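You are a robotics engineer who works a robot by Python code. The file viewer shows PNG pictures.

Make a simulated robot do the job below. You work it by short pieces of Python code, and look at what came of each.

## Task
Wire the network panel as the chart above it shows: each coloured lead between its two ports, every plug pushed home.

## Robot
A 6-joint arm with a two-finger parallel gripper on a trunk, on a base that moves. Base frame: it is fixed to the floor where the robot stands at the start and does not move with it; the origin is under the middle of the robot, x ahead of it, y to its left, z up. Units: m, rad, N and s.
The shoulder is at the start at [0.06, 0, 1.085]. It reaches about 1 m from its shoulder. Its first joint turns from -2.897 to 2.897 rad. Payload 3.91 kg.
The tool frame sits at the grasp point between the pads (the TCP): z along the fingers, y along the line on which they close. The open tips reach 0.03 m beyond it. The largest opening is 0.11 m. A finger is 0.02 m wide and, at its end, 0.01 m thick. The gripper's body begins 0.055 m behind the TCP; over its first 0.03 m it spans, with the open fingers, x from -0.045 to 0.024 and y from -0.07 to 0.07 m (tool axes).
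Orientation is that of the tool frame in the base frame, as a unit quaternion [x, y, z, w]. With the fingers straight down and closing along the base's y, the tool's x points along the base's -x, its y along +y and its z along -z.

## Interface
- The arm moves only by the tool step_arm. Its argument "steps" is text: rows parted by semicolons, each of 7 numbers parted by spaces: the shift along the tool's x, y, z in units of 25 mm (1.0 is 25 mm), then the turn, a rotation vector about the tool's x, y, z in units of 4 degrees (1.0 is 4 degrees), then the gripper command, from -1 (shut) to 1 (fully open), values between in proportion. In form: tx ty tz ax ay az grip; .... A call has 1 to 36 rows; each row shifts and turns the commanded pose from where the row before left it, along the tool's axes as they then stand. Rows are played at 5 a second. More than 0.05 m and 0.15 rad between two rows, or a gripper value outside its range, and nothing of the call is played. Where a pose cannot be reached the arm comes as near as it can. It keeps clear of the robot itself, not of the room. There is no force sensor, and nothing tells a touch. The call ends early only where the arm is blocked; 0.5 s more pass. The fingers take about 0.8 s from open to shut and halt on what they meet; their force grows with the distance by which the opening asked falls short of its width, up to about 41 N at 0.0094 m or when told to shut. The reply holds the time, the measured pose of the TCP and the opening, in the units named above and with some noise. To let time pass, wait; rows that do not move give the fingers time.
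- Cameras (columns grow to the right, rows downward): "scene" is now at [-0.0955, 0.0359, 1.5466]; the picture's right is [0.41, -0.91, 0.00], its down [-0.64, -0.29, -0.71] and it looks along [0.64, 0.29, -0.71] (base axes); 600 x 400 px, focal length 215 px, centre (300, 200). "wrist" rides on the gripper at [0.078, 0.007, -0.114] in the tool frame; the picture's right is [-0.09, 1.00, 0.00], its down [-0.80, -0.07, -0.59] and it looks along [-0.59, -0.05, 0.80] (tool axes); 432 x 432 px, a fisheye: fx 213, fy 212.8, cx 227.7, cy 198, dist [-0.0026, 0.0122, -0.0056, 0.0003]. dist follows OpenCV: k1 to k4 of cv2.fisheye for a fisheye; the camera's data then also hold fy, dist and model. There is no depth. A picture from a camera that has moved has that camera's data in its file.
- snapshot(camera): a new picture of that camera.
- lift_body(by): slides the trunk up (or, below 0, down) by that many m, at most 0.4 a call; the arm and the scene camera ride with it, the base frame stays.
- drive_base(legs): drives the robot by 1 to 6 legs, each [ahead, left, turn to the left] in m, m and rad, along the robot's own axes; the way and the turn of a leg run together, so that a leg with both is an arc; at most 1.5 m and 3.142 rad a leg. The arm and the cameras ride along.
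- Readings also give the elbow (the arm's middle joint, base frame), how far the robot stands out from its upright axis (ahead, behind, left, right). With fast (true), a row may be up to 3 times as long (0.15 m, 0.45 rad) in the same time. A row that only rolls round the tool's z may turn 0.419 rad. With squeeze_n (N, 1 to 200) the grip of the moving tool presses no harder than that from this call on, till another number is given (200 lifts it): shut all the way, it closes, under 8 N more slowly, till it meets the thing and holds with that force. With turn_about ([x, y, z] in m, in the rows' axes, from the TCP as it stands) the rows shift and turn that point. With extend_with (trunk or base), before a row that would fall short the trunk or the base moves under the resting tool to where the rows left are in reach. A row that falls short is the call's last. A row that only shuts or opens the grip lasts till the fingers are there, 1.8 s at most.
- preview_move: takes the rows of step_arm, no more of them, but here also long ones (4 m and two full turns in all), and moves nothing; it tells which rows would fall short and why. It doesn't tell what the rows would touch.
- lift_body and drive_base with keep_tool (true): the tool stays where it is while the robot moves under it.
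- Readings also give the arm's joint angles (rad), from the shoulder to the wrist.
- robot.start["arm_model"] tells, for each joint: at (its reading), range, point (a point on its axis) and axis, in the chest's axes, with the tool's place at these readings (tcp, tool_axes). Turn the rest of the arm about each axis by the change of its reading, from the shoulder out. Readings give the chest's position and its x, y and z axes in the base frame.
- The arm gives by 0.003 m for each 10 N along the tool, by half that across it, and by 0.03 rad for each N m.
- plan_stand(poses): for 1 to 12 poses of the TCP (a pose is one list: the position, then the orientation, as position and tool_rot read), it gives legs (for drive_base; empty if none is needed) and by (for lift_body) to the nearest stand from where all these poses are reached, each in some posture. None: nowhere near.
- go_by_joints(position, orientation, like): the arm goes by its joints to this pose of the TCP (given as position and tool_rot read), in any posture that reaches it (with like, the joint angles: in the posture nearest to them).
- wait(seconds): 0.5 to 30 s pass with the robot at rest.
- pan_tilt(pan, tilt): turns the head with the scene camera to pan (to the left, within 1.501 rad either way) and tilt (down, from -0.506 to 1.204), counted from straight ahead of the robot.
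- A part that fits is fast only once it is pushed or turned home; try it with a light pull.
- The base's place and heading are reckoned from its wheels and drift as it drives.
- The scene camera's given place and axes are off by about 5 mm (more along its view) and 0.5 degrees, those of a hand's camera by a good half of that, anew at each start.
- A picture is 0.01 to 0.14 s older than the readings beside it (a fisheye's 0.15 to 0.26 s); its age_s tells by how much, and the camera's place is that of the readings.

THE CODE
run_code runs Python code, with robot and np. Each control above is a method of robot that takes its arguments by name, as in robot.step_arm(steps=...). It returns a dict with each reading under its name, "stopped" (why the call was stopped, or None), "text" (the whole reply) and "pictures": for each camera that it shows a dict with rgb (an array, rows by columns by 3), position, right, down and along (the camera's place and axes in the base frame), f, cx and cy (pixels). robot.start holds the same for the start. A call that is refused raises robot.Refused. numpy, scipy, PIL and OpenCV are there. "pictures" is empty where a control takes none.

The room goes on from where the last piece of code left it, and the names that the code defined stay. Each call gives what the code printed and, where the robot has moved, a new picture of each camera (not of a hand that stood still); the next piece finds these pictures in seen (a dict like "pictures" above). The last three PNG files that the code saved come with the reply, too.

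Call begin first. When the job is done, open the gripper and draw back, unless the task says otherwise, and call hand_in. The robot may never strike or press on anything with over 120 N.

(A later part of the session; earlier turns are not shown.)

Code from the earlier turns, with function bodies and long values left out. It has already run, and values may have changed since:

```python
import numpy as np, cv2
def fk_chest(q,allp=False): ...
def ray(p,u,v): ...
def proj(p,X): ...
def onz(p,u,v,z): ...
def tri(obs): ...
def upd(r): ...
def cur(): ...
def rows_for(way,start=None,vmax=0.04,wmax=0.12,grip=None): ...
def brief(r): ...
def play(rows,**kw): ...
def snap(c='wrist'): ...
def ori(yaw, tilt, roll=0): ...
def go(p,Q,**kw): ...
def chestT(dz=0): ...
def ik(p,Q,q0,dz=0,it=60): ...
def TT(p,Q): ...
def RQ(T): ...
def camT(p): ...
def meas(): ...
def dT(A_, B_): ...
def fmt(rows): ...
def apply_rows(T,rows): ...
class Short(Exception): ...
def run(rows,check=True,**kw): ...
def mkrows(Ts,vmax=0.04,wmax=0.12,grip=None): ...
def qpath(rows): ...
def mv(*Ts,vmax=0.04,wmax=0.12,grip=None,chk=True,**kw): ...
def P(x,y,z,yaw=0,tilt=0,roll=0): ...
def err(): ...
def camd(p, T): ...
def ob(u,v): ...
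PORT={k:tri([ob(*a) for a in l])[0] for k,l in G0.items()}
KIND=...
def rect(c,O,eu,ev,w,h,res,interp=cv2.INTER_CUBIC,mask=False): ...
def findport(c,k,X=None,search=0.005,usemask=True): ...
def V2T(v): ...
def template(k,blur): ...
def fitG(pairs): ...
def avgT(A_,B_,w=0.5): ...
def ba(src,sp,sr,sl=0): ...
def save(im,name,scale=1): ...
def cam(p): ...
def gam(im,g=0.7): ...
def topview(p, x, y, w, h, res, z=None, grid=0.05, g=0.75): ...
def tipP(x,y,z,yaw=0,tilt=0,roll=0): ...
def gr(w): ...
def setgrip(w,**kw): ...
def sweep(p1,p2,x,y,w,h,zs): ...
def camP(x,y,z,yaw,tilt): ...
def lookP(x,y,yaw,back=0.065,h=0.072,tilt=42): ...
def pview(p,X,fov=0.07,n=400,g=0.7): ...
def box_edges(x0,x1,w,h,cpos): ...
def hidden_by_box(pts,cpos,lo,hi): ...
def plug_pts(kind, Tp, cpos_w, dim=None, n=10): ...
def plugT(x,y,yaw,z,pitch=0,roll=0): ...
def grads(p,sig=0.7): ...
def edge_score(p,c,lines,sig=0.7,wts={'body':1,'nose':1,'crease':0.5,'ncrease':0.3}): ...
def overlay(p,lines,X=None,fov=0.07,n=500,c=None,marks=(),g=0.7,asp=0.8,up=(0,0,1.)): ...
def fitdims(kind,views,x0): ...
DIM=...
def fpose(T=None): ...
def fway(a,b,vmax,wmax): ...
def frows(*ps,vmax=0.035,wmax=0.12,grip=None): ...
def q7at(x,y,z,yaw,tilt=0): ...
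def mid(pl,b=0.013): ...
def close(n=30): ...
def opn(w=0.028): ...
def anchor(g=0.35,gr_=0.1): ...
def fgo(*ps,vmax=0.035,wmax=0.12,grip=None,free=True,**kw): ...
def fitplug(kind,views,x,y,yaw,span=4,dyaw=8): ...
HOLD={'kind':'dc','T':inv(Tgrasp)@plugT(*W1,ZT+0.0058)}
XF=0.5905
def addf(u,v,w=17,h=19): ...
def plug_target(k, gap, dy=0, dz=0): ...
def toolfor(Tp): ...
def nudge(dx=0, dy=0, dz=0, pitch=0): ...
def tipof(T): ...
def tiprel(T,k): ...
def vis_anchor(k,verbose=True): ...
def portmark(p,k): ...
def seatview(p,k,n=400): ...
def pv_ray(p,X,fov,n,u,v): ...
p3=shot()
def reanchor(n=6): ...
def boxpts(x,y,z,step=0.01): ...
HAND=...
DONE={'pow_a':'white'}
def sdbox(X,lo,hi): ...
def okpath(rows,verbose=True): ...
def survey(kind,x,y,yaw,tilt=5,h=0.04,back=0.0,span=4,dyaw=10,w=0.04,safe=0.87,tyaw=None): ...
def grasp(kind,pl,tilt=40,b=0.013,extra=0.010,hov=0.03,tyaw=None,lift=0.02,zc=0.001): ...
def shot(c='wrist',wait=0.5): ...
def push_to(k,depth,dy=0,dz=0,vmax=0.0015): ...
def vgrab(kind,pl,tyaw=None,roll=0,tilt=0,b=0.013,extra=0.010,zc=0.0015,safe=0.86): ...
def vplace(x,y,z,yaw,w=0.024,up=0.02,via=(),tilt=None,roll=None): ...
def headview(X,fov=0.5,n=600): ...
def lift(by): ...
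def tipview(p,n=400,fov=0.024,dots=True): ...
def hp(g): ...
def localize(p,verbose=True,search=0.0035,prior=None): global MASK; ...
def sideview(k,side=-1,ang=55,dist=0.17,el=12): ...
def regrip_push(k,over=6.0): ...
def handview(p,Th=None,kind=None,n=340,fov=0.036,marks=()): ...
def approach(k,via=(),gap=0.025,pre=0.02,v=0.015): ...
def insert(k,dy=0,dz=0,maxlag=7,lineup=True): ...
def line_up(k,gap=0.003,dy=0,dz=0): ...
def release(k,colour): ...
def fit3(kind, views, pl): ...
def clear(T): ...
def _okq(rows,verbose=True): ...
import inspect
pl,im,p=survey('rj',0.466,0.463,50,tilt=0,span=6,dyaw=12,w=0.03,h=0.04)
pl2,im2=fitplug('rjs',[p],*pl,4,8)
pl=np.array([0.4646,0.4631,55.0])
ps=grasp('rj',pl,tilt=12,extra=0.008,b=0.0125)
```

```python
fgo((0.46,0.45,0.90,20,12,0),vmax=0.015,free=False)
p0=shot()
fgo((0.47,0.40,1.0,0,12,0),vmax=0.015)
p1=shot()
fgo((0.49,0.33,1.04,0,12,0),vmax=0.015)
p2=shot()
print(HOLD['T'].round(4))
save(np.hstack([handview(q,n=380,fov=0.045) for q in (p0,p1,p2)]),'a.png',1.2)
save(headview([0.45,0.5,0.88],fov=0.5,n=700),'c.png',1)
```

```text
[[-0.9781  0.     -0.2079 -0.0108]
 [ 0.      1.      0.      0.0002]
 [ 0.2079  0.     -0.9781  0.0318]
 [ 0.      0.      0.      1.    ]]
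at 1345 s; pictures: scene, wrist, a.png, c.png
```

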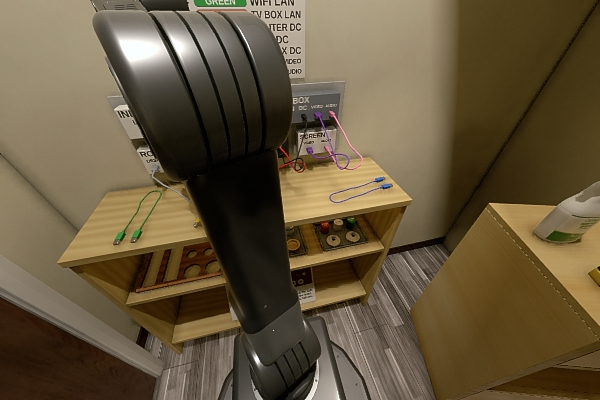

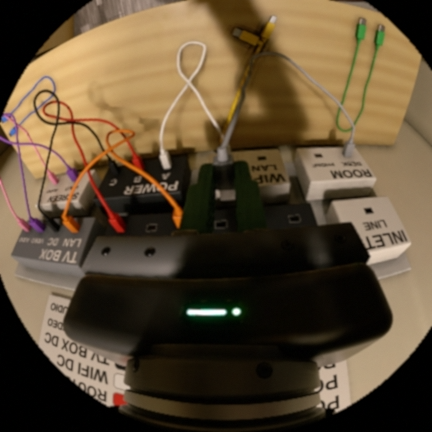

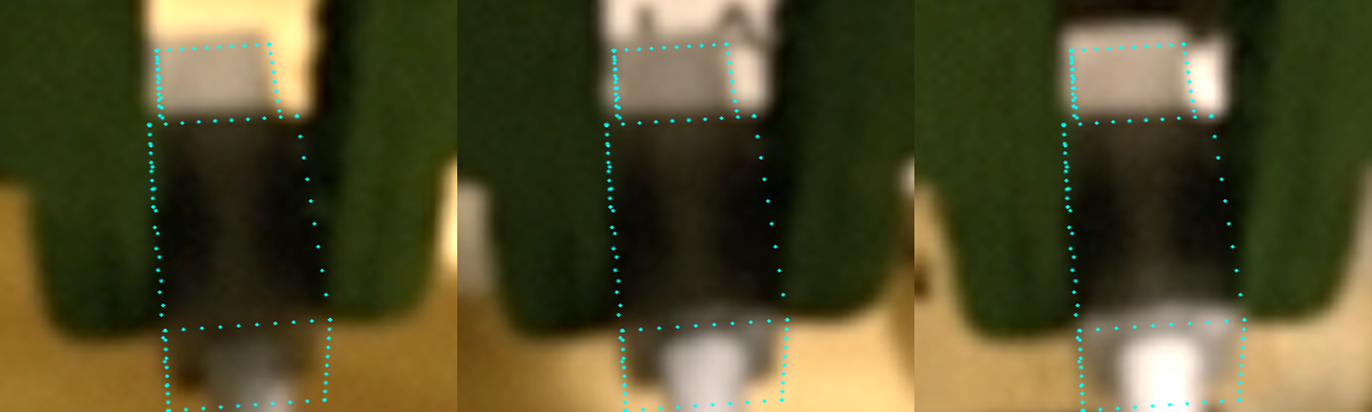

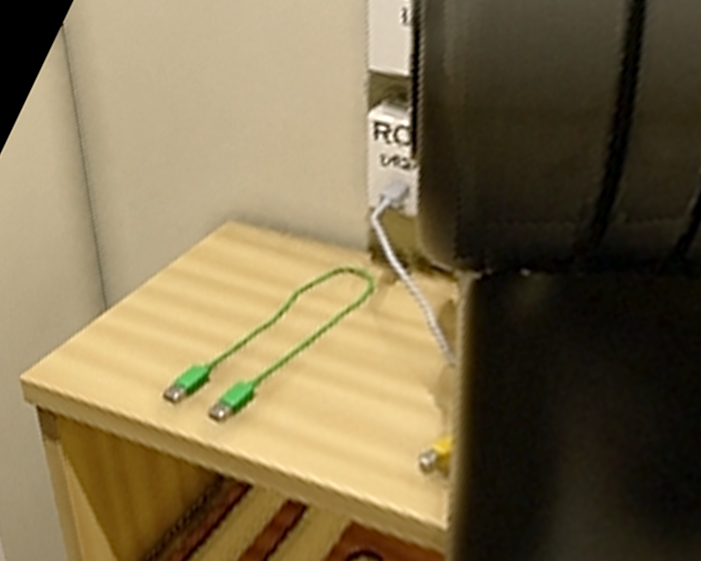

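```python
nudge(0.8,0.6,0.9)
p=approach('r2')
ok,im=insert('r2'); save(np.hstack([handview(p,n=300,fov=0.045,marks=portmark(p,'r2')),im]),'a.png',1.3)
```

```text
tip rel port [-24.67  -0.79   0.66]
features 24
lined up [-3.28 -0.31 -0.11] nf 13
localize: too few 0
0.5>0.2(0.2,0.9) | 2.0>1.5(-0.0,-0.6) | 3.5>1.6(0.0,-0.6) | 5.0>3.9(-0.0,-2.1) | 6.5>5.9(-0.0,-2.0) | 8.0>6.5(0.1,-2.2) | 9.5>7.4(-0.0,-2.1) | 11.0>7.9(0.1,-2.1) | 12.5>8.8(0.0,-2.1) | 14.0>11.5(0.0,-2.0) | 15.5>12.3(-0.0,-2.0) | 17.0>12.9(0.0,-2.0) | 18.5>16.4(1.0,-0.8) | 20.0>13.0(-0.0,-2.0) nf 7
HOME at 12.99 of 13.0; under pull 12.98; again 13.01
at 1369 s; pictures: scene, wrist, a.png
```

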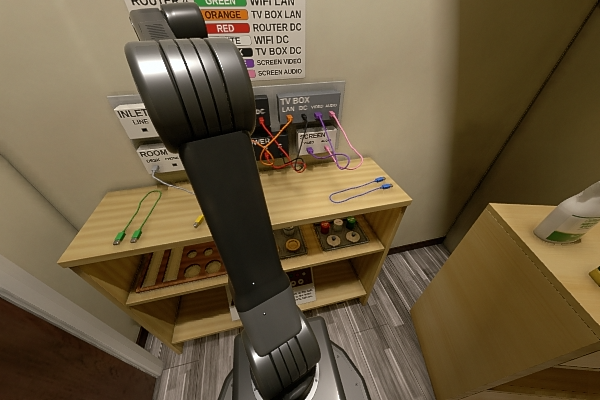

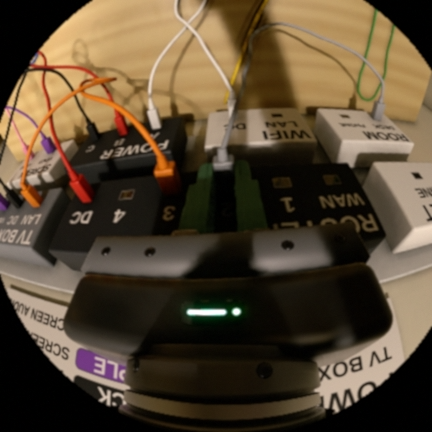

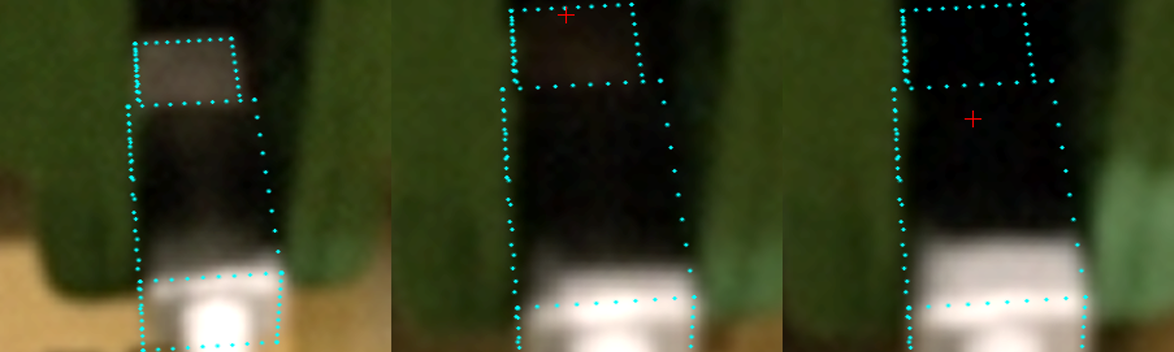

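```python
im=release('r2','grey'); save(im,'a.png',1.3)
fgo((0.52,0.33,1.09),(0.48,0.45,1.06,0,10,0),grip=0.03)
p=shot()
save(pview(p,[0.50,0.40,0.90],fov=0.4,n=800),'b.png',1)
```

```text
at 1374 s; pictures: scene, wrist, a.png, b.png
```

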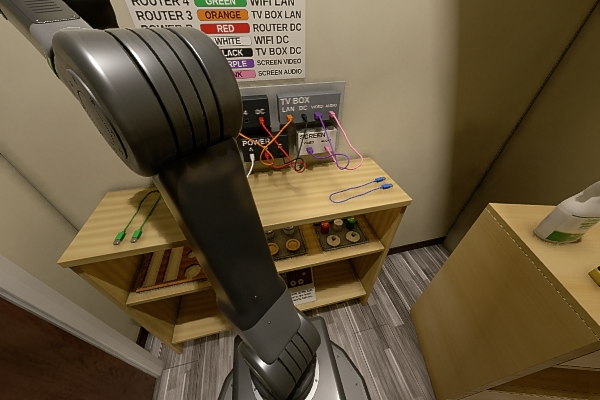

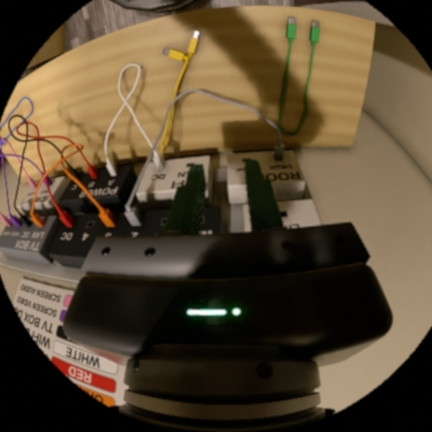

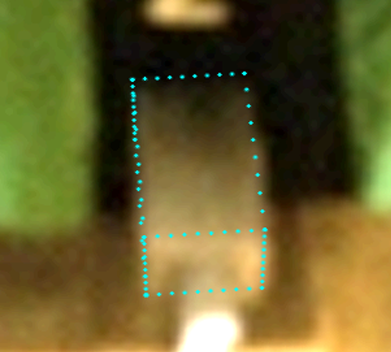

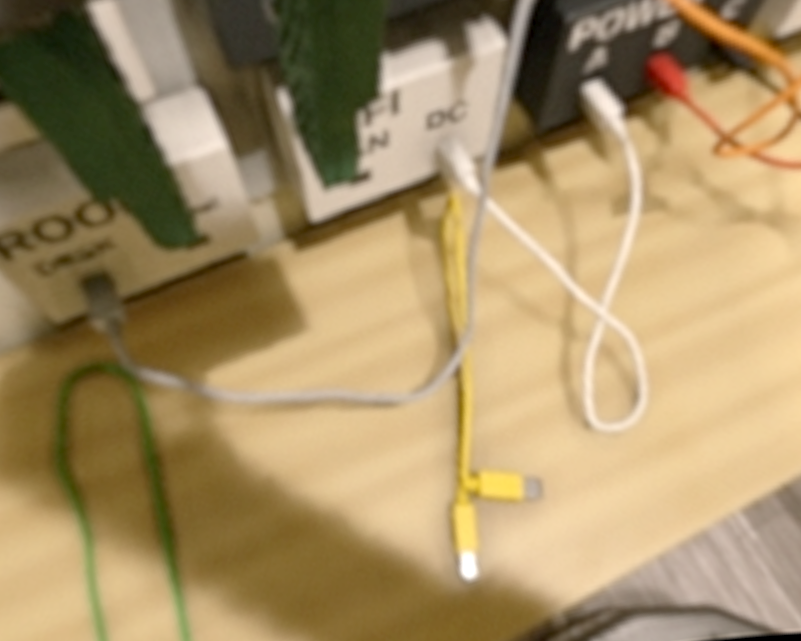

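```python
fgo((0.42,0.55,1.04,90,0,0),(0.39,0.60,0.97,178,0,0),(0.39,0.612,0.88,178,10,0),grip=0.03,wmax=0.14)
pl,im,p=survey('rj',0.378,0.612,178,tilt=10,span=5,dyaw=8,w=0.03,h=0.04)
pl2,im2=fitplug('rj',[p],0.376,0.570,178,5,8)
save(np.hstack([im,im2]),'a.png',1.5)
```

```text
plug [  0.3784   0.61   177.4754] score 0.482
plug [  0.3751   0.5684 177.3709] score 0.487
at 1381 s; pictures: scene, wrist, a.png
```

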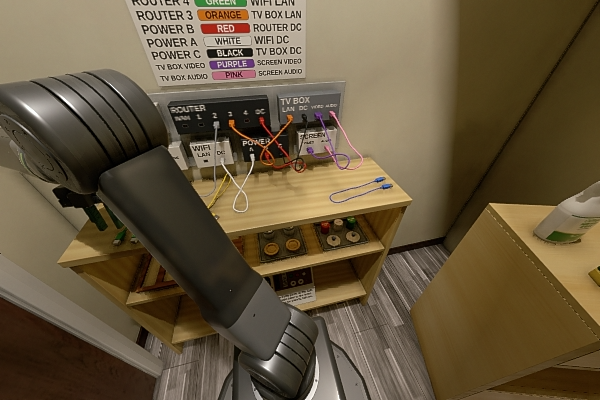

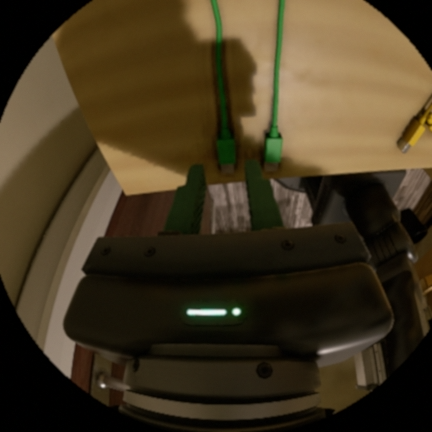

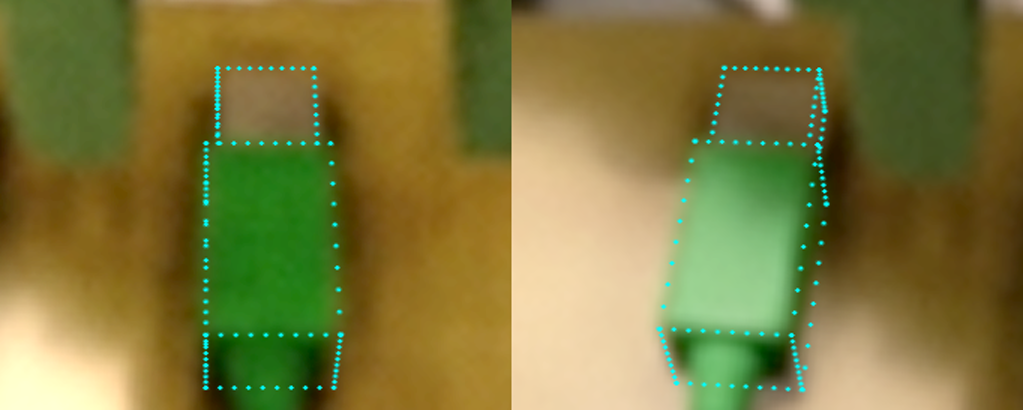

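```python
x,y=mid(pl)
for dz in (0,0.02,0.04): print(clear(tipP(x,y,0.8074+dz,pl[2],40,0)))
ps=grasp('rj',pl,tilt=40,hov=0.02)
save(np.hstack([handview(q,n=340,fov=0.05) for q in ps]),'a.png',1.3)
```

```text
(np.float64(0.0038586614044352485), 'boxes')
(np.float64(0.0038586614044352485), 'boxes')
(np.float64(0.0038586614044352485), 'boxes')
opening 0.0137
err at grasp [ 1.   0.3  0.2 -0.5  0.   2.3]
at 1387 s; pictures: scene, wrist, a.png
```

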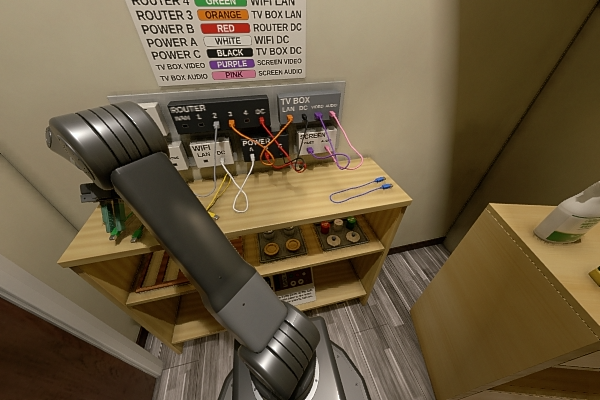

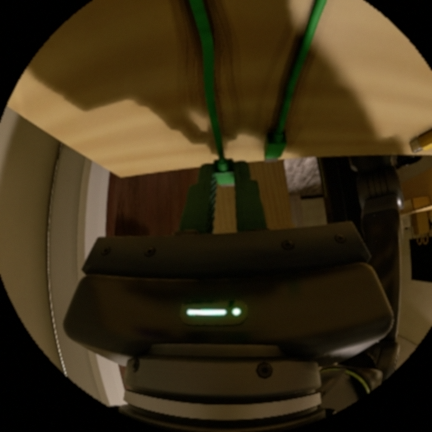

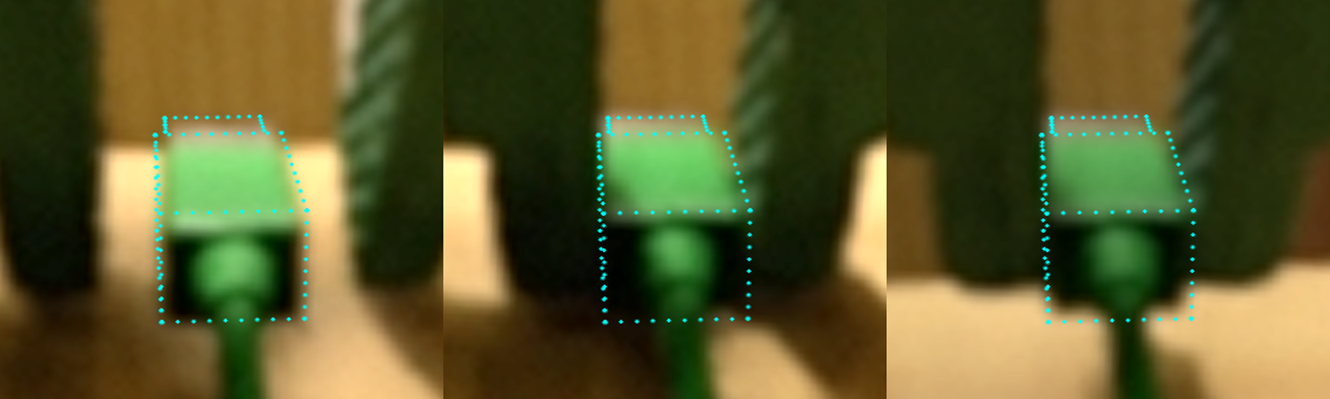

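```python
fgo((0.385,0.62,0.87,178,25,0),(0.42,0.62,0.95,178,5,0),vmax=0.015,wmax=0.08,free=False)
p0=shot()
fgo((0.44,0.62,1.05,178,0,0),vmax=0.015)
p1=shot()
lift(0.08)
p2=shot()
save(np.hstack([pview(p,[0.45,0.59,0.82],fov=0.3,n=450) for p in (p0,p1,p2)]),'a.png',1)
save(headview([0.45,0.6,0.88],fov=0.5,n=600),'c.png',1)
```

```text
path problem [-0.94  0.57  0.    0.45 -0.    1.84 -2.2   0.  ] [-0.94  0.62  0.    0.77  0.06  2.07 -2.19  0.  ]
Traceback (most recent call last):
  File "code153", line 3, in <module>
    fgo((0.44,0.62,1.05,178,0,0),vmax=0.015)
    ~~~^^^^^^^^^^^^^^^^^^^^^^^^^^^^^^^^^^^^^
  File "code34", line 8, in fgo
    if not okpath(rows): raise Short()
                         ^^^^^^^^^^^^^
Short
at 1390 s; pictures: scene, wrist
```

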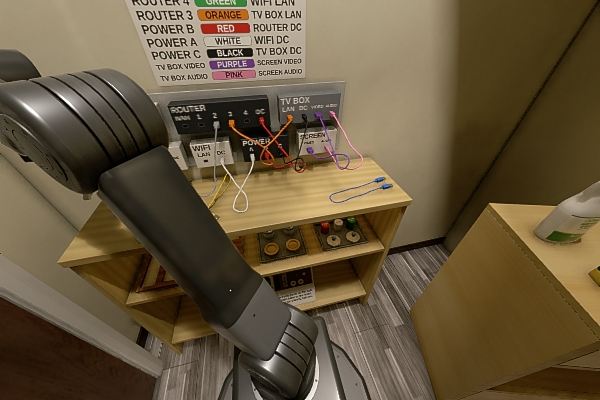

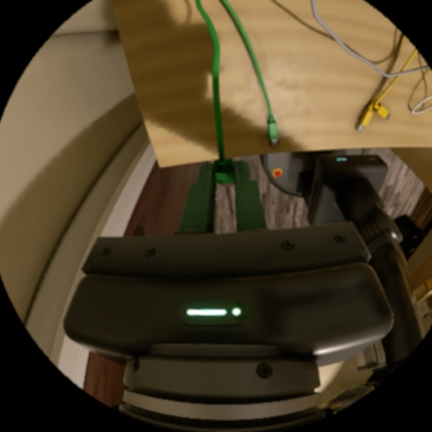

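```python
p0=shot()
fgo((0.45,0.62,1.02,178,-15,0),vmax=0.015)
p1=shot()
lift(0.09)
p2=shot()
save(np.hstack([pview(p,[0.45,0.59,0.82],fov=0.3,n=450) for p in (p0,p1,p2)]),'a.png',1)
save(headview([0.45,0.6,0.88],fov=0.5,n=600),'c.png',1)
```

```text
chest 0.8704 err [ 0.6  0.1  1.6 -0.7  3.8 -4.5]
at 1396 s; pictures: scene, wrist, a.png, c.png
```

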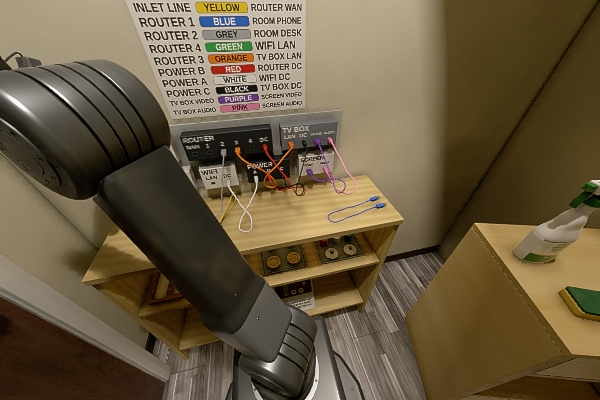

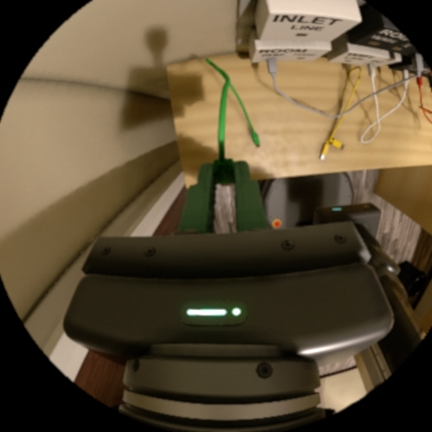

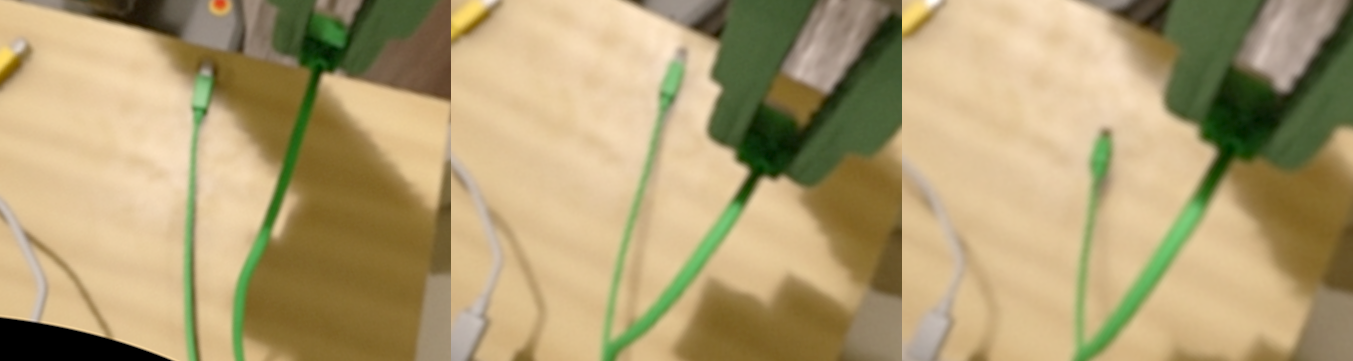

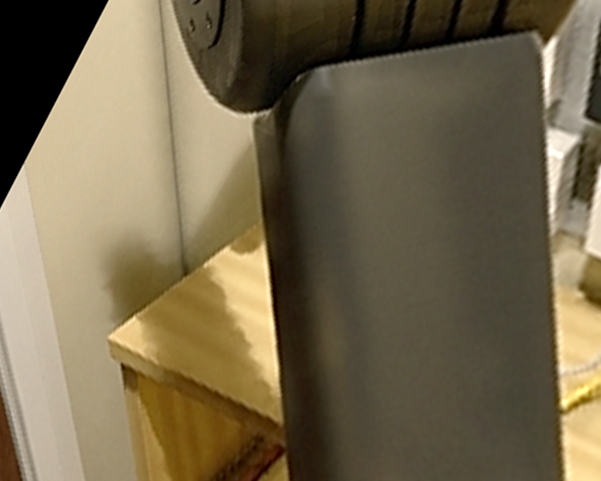

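```python
lift(0.10)
p0=shot()
lift(0.09)
p1=shot(); print(fpose())
fgo((0.46,0.60,1.30,90,0,0),vmax=0.012,wmax=0.08)
upd(robot.wait(seconds=1)); p2=shot()
fgo((0.50,0.60,1.30,0,20,0),vmax=0.012,wmax=0.08)
upd(robot.wait(seconds=2)); p3=shot()
save(np.hstack([pview(p,[0.46,0.60,0.85],fov=0.3,n=350) for p in (p0,p1,p2,p3)]),'a.png',1)
```

```text
chest 0.9684 err [ 0.2  0.   0.2 -0.7  3.8 -4.5]
chest 1.0588 err [-0.1  0.9 -1.6 -0.5  6.  -4.6]
[  0.4503   0.6212   1.3002 177.9717 -14.9759   0.0055]
path problem [-1.01  0.52  0.    0.55 -0.22  1.75 -2.11  0.  ] [-0.89  0.62  0.    0.75 -0.    2.   -0.72  0.  ]
Traceback (most recent call last):
  File "code155", line 5, in <module>
    fgo((0.46,0.60,1.30,90,0,0),vmax=0.012,wmax=0.08)
    ~~~^^^^^^^^^^^^^^^^^^^^^^^^^^^^^^^^^^^^^^^^^^^^^^
  File "code34", line 8, in fgo
    if not okpath(rows): raise Short()
                         ^^^^^^^^^^^^^
Short
at 1402 s; pictures: scene, wrist
```

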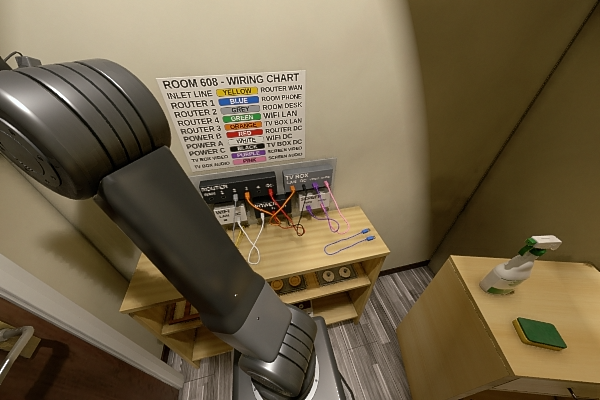

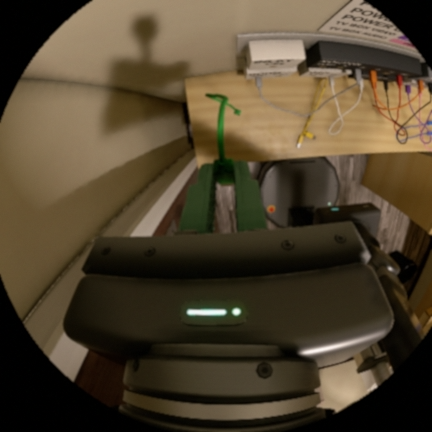

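```python
fgo((0.44,0.59,1.295,135,0,0),(0.45,0.60,1.295,90,15,0),vmax=0.012,wmax=0.08)
upd(robot.wait(seconds=1)); p2=shot()
fgo((0.49,0.61,1.295,0,22,0),vmax=0.012,wmax=0.08)
upd(robot.wait(seconds=2)); p3=shot()
save(np.hstack([pview(p,[0.46,0.60,0.85],fov=0.3,n=400) for p in (p1,p2,p3)]),'a.png',1)
```

```text
at 1417 s; pictures: scene, wrist, a.png
```

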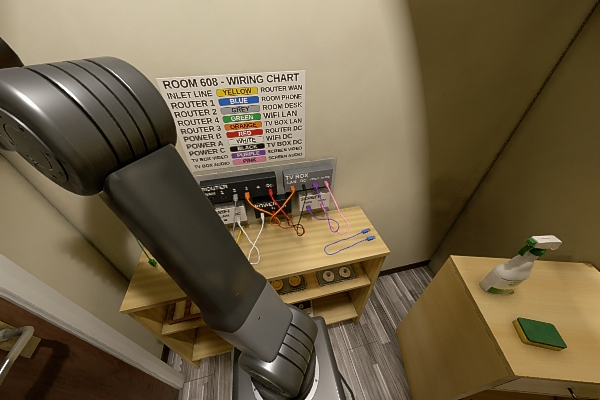

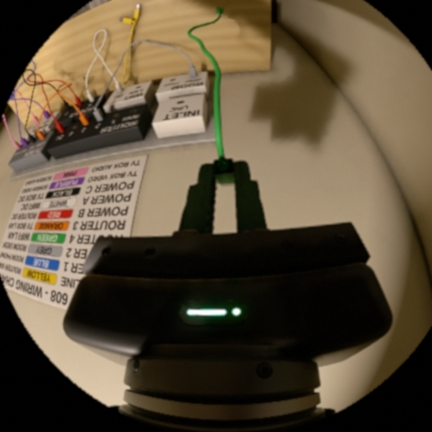

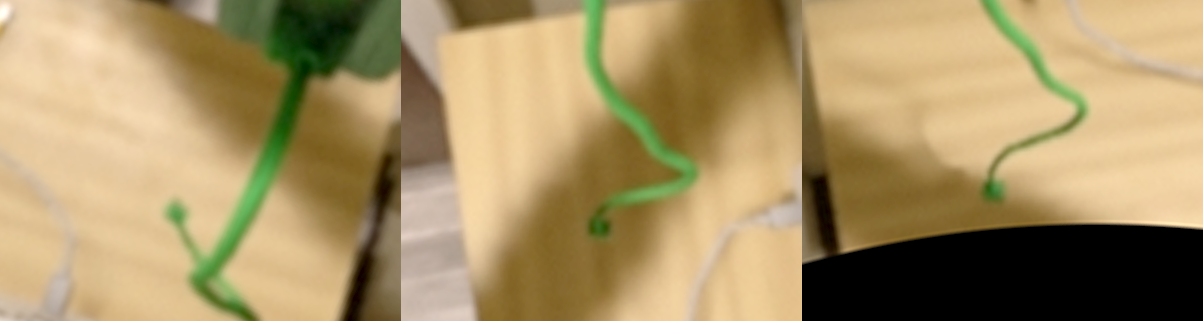

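```python
print(q7at(0.50,0.59,1.29-0.28,-35,22))
fgo((0.50,0.585,1.28,-35,22,0),vmax=0.012,wmax=0.06)
upd(robot.wait(seconds=1.5)); p0=shot()
lift(-0.04); p1=shot()
lift(-0.03); p2=shot(); print(fpose())
save(np.hstack([pview(p,[0.46,0.60,0.83],fov=0.28,n=420) for p in (p0,p1,p2)]),'a.png',1)
save(headview([0.45,0.6,0.88],fov=0.4,n=500),'c.png',1)
```

```text
[-0.9655  0.7288  0.      1.315  -0.4299  1.1231  1.7353]
chest 1.0201 err [-0.1  0.3 -0.2 -4.5  1.1  1.8]
chest 0.9894 err [ 0.7  1.1  0.1  3.4 -0.2 -6.8]
[  0.5005   0.5861   1.2103 -34.9774  21.9869  -0.0475]
at 1426 s; pictures: scene, wrist, a.png, c.png
```

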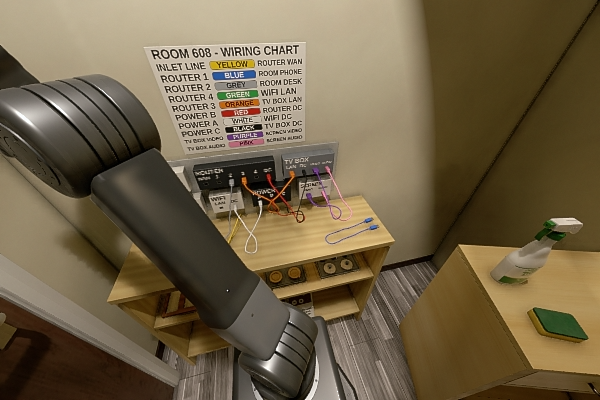

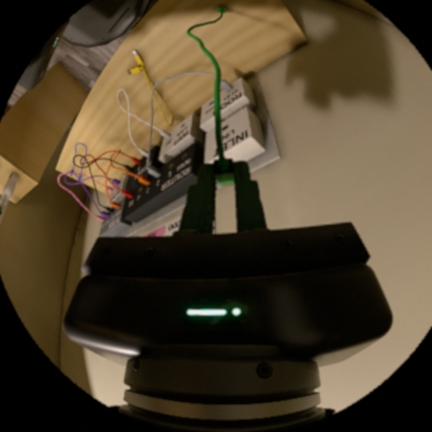

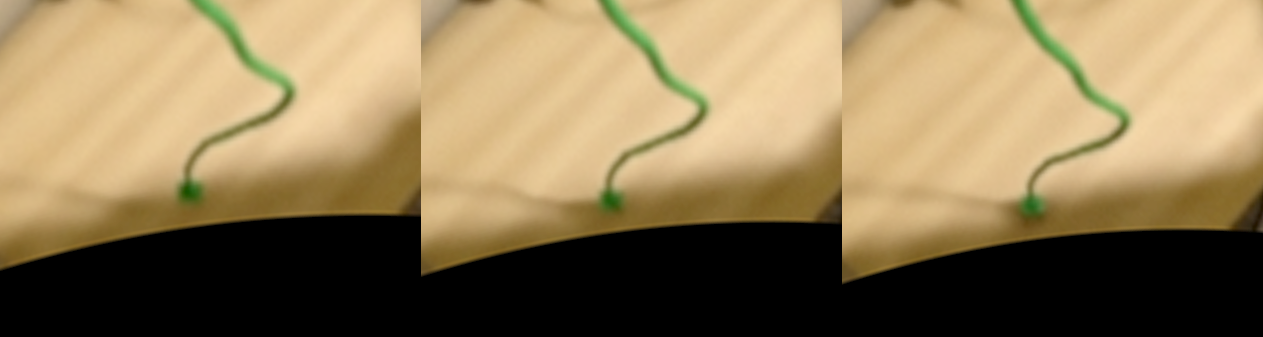

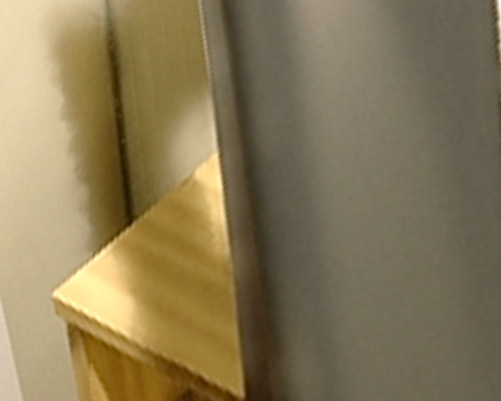

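```python
print(onz(cam(p2),(222,11),0.825) if True else '')
fgo((0.49,0.58,1.19),vmax=0.01)
p0=shot()
fgo((0.47,0.555,1.165,-25,15,0),vmax=0.01)
p1=shot()
lift(-0.04); 
p2=shot(); print(fpose())
save(np.hstack([pview(p,[0.45,0.60,0.82],fov=0.28,n=420) for p in (p0,p1,p2)]),'a.png',1)
```

```text
Traceback (most recent call last):
  File "code158", line 1, in <module>
    print(onz(cam(p2),(222,11),0.825) if True else '')
          ~~~^^^^^^^^^^^^^^^^^^^^^^^^
TypeError: onz() missing 1 required positional argument: 'z'
at 1426 s; pictures: none, as the robot has not moved
```

```python
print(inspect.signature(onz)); 
try: print(onz(p2,222,11,0.825))
except Exception as e: print(onz(cam(p2),222,11,0.825))
fgo((0.49,0.58,1.19),vmax=0.01)
p0=shot()
fgo((0.47,0.555,1.165,-25,15,0),vmax=0.01)
p1=shot()
lift(-0.04); 
p2=shot(); print(fpose())
save(np.hstack([pview(p,[0.45,0.60,0.82],fov=0.28,n=420) for p in (p0,p1,p2)]),'a.png',1)
```

```text
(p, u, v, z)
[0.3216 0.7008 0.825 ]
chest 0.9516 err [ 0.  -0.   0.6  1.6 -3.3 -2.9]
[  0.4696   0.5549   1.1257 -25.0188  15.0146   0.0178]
at 1432 s; pictures: scene, wrist, a.png
```

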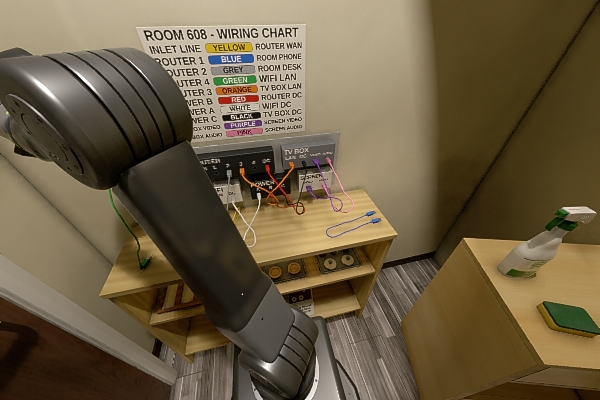

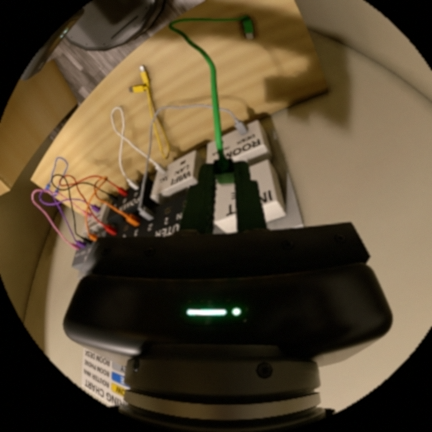

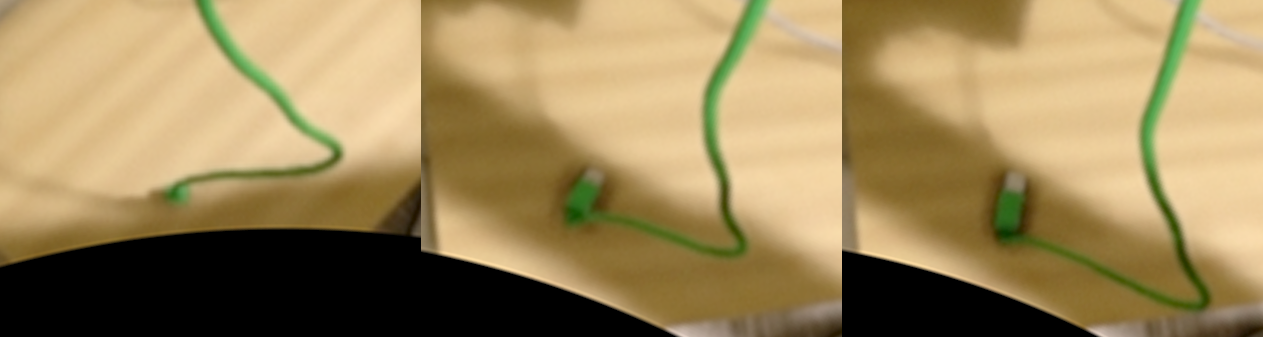

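```python
fgo((0.48,0.51,1.125,0,25,0),vmax=0.012)
lift(-0.06)
fgo((0.49,0.48,1.08,0,30,0),vmax=0.012)
lift(-0.06); p0=shot()
fgo((0.50,0.46,1.02,0,36,0),vmax=0.012)
lift(-0.05); p1=shot()
fgo((0.515,0.45,0.92,0,40,0),vmax=0.012); p2=shot()
print(fpose(), fpose(toolfor(plug_target('wifi_lan',0.025))))
save(np.hstack([p0['rgb'],p1['rgb'],p2['rgb']]),'a.png',1)
save(headview([0.45,0.55,0.86],fov=0.45,n=600),'c.png',1)
```

```text
chest 0.8904 err [-0.1 -0.3 -0.   0.4 -1.3 -2.1]
chest 0.8306 err [-1.   0.5  0.4  0.4  1.  -3.9]
chest 0.78 err [ 1.9  0.9 -0.6 -2.   0.8 -1.6]
[ 0.5144  0.4503  0.9198 -0.0033 40.0078  0.0038] [ 0.54    0.3805  0.8983  0.     40.      0.    ]
at 1442 s; pictures: scene, wrist, a.png, c.png
```

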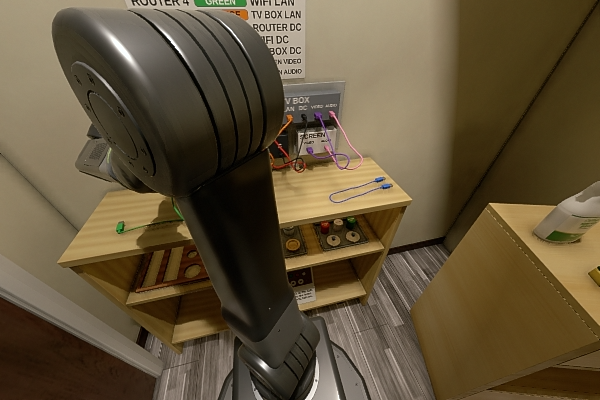

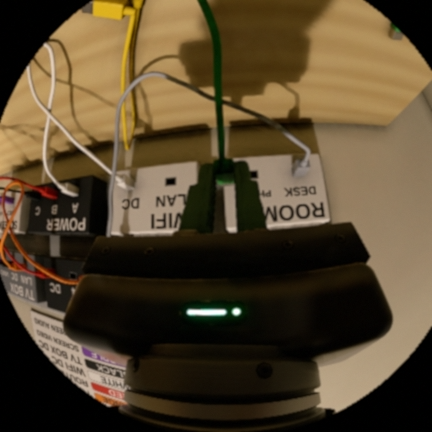

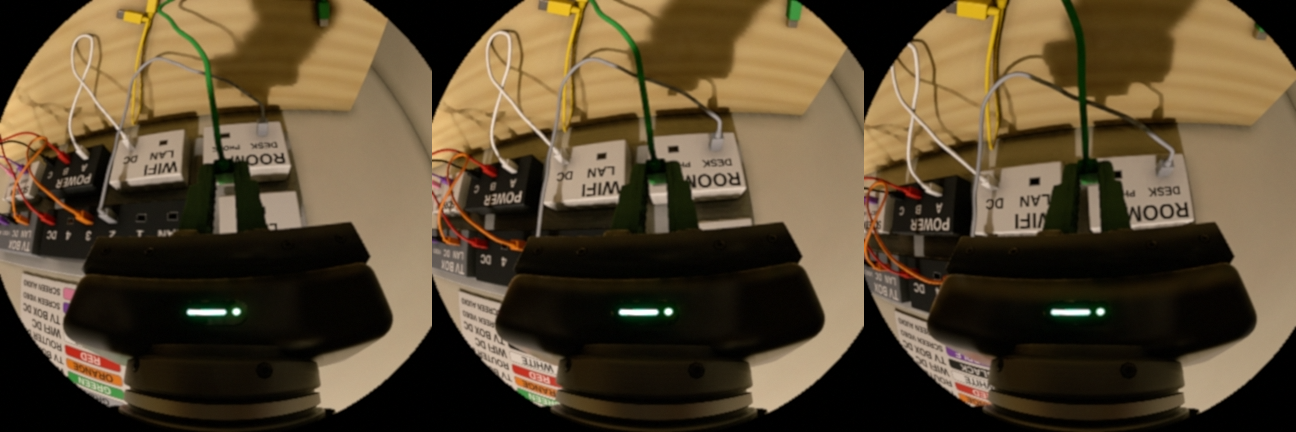

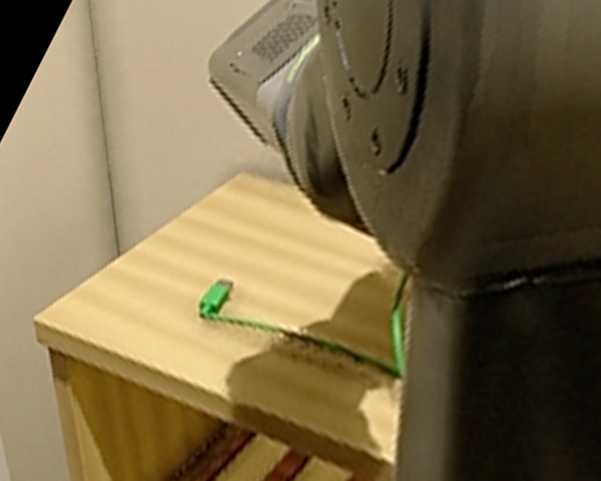

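```python
p=approach('wifi_lan',via=[(0.525,0.40,0.905,0,40,0)],pre=0.01)
save(handview(p,n=450,fov=0.05,marks=portmark(p,'wifi_lan')),'a.png',1)
```

```text
tip rel port [-24.52  -1.32   1.03]
features 14
at 1446 s; pictures: scene, wrist, a.png
```

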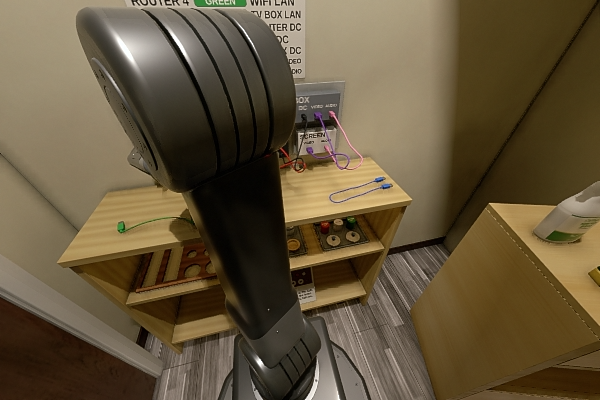

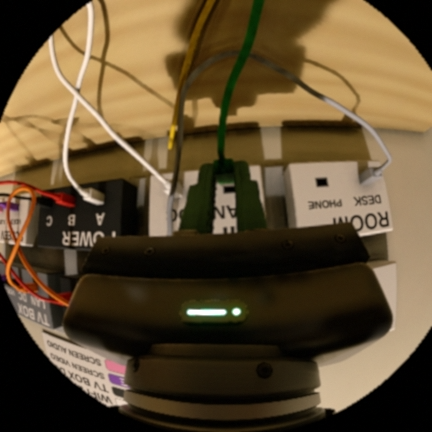

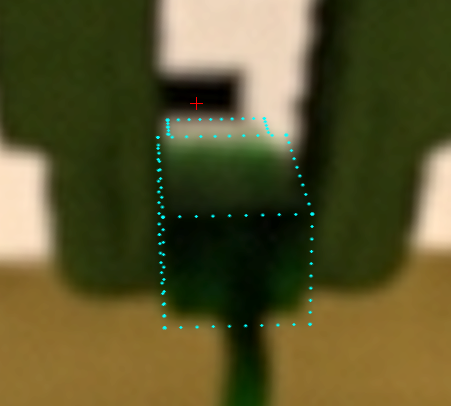

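```python
ok,im=insert('wifi_lan'); save(im,'a.png',1.4)
```

```text
lined up [-2.65 -0.08 -0.04] nf 15
0.5>0.0(0.5,0.1) | 2.0>1.4(-0.2,0.1) | 3.5>2.0(-0.1,0.0) | 5.0>3.1(-0.1,0.1) | 6.5>4.9(-0.1,0.1) | 8.0>5.8(-0.2,0.1) | 9.5>6.5(-0.2,0.1) | 11.0>6.8(-0.1,0.0) | 12.5>7.8(-0.1,0.0) | 14.0>9.9(-0.1,0.0) | 15.5>11.9(-0.1,0.0) | 17.0>12.2(-0.1,0.0) nf 18
HOME at 12.18 of 13.0; under pull 12.03; again 12.08
at 1466 s; pictures: scene, wrist, a.png
```

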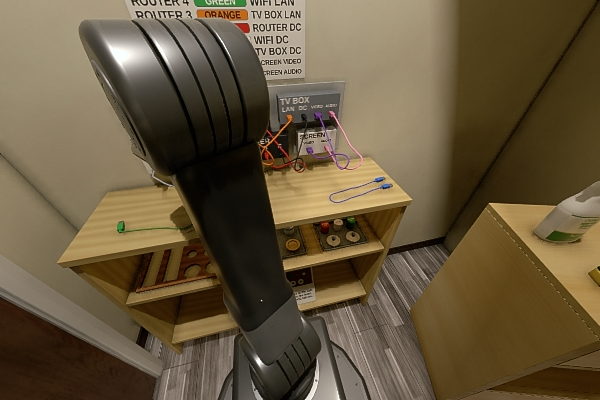

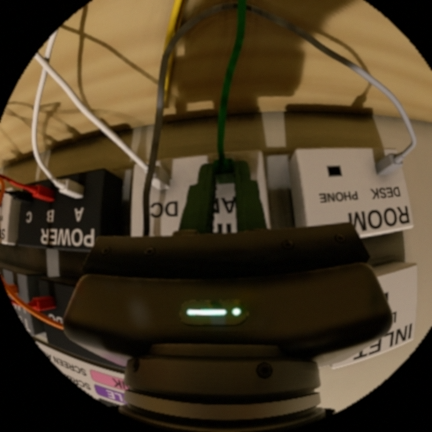

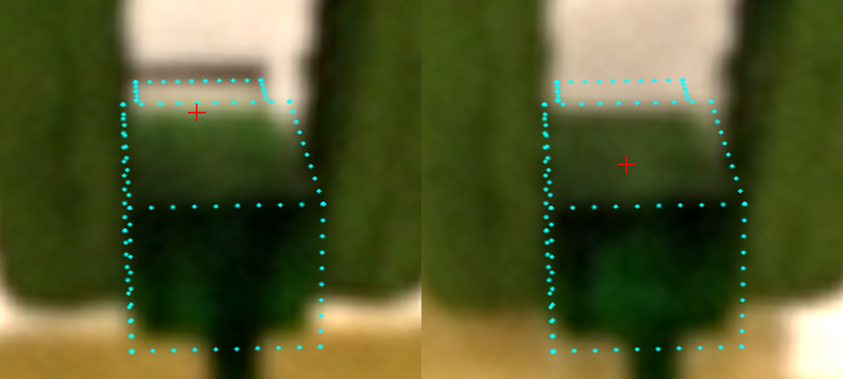

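```python
def release_ax(k,colour):
    opn(DIM[HOLD['kind']][1]*1e-3+0.009); f=fpose(); t=np.radians(f[4]+3)
    fgo((f[0]-0.03*np.sin(t),f[1],f[2]+0.03*np.cos(t)),vmax=0.012,free=False); DONE[k]=colour
    fgo((f[0]-0.065*np.sin(t),f[1],f[2]+0.065*np.cos(t)),vmax=0.02); p=shot(); localize(p,False)
    Tp=TT([XF,PORT[k][1],PORT[k][2]],np.eye(3)); return overlay(p,plug_pts(KIND[k],Tp,cam(p)['position'])[:9],X=Tp[:3,3]-[0.012,0,0],fov=0.05,n=300,g=0.9,asp=0.9)
im=release_ax('wifi_lan','green'); save(im,'a.png',1.3)
fgo((0.52,0.44,0.96,0,35,0),(0.48,0.52,0.99,0,10,0),(0.44,0.56,0.97,0,0,0),grip=0.03)
p=shot()
save(topview(p,0.46,0.50,0.42,0.30,0.00045),'b.png',1)
```

```text
at 1473 s; pictures: scene, wrist, a.png, b.png
```

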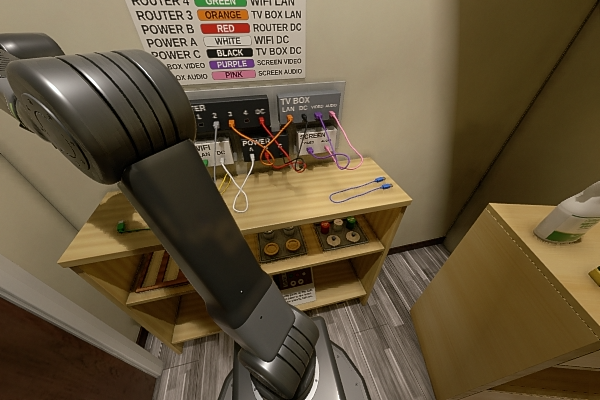

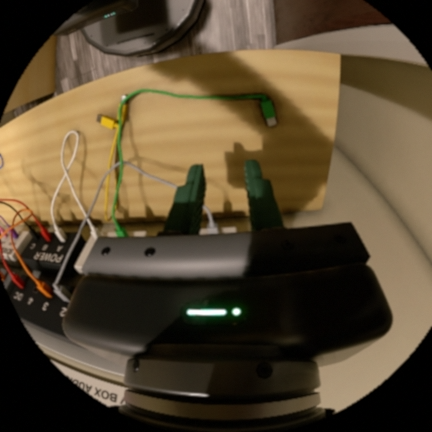

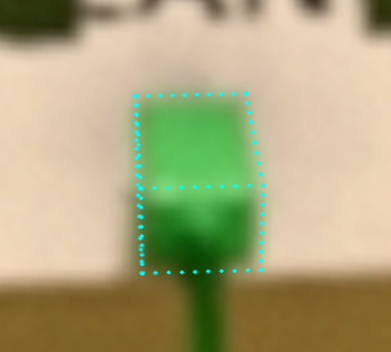

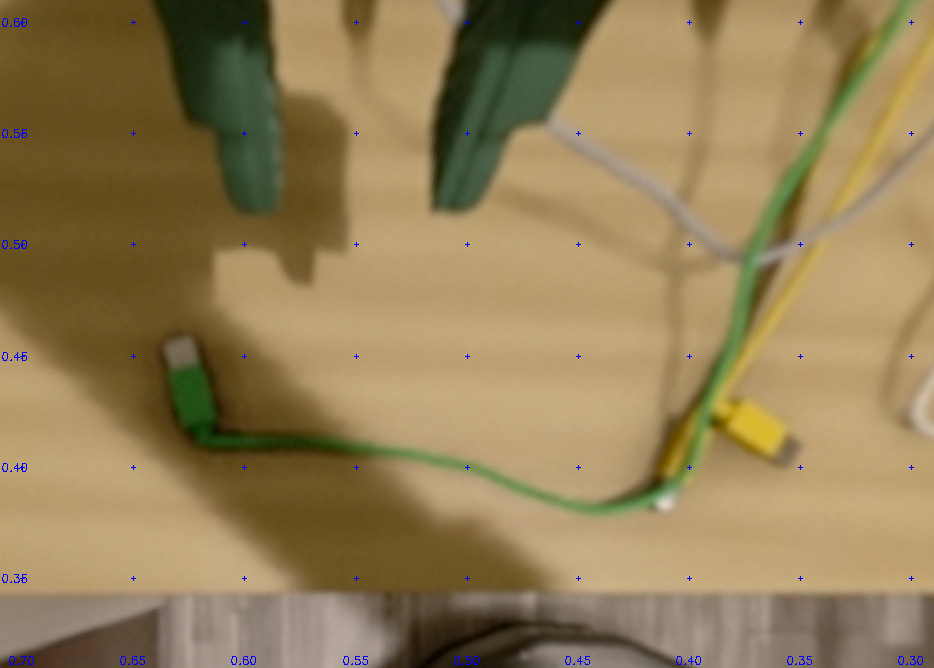

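```python
pl,im,p=survey('rj',0.445,0.626,15,tilt=8,span=5,dyaw=10,w=0.03,h=0.04)
save(im,'b.png',1.3)
ps=grasp('rj',pl,tilt=12,extra=0.009)
save(np.hstack([handview(q,n=340,fov=0.05) for q in ps]),'a.png',1.3)
```

```text
plug [ 0.4427  0.6264 15.4732] score 0.505
opening 0.0139
err at grasp [-0.3  0.3 -0.9 -1.2  1.3 -0.5]
at 1480 s; pictures: scene, wrist, b.png, a.png
```

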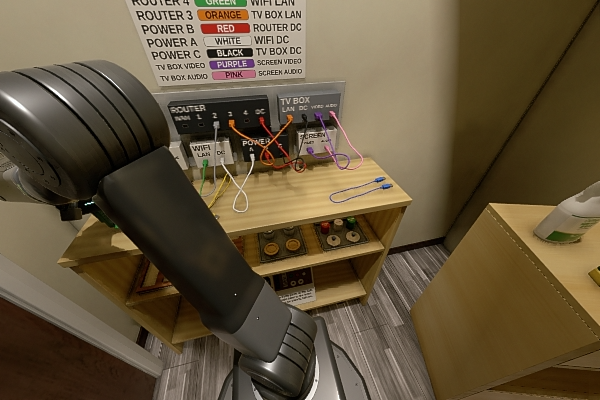

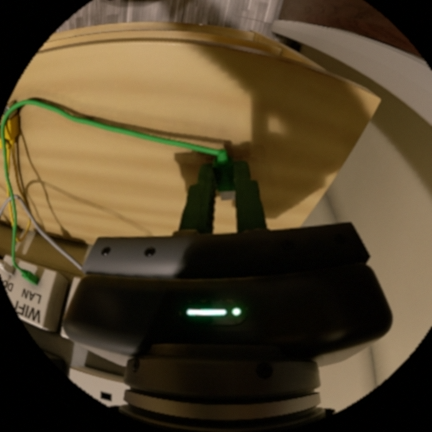

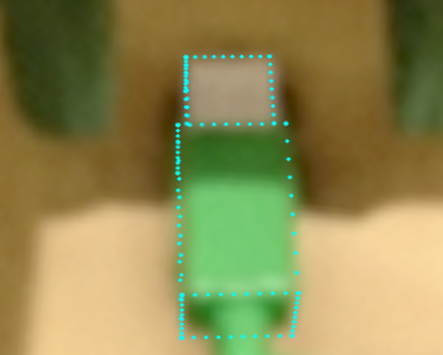

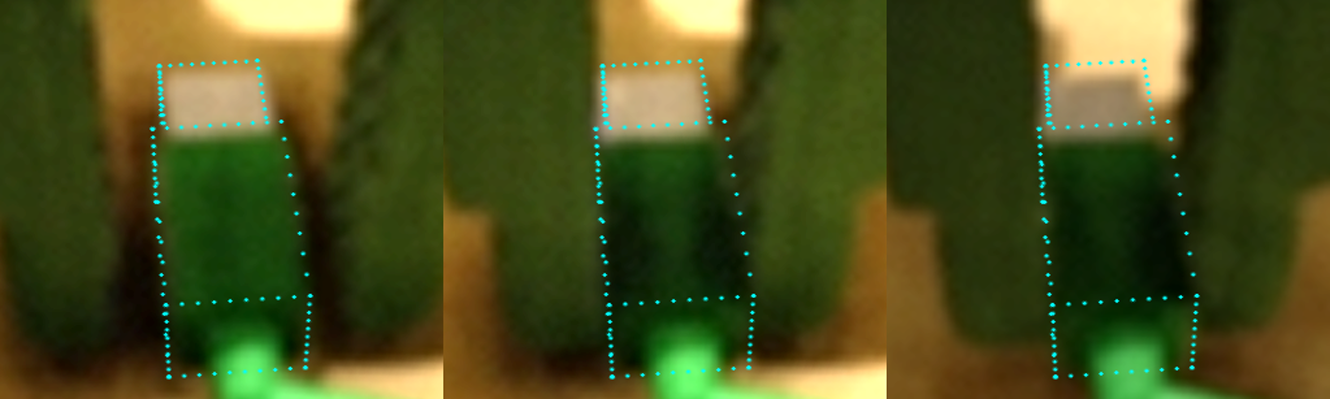

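```python
nudge(0,0.3,-1.2)
fgo((0.43,0.60,0.90,10,12,0),(0.44,0.50,1.02,0,12,0),(0.46,0.38,1.08,0,12,0),vmax=0.02,free=False)
p0=shot()
fgo((0.49,0.25,1.09,0,12,0),(0.52,0.227,1.06),vmax=0.02)
p1=shot()
save(np.hstack([p0['rgb'],p1['rgb']]),'b.png',1.4)
save(np.hstack([handview(q,n=380,fov=0.045) for q in (p0,p1)]),'a.png',1.2)
```

```text
at 1489 s; pictures: scene, wrist, b.png, a.png
```

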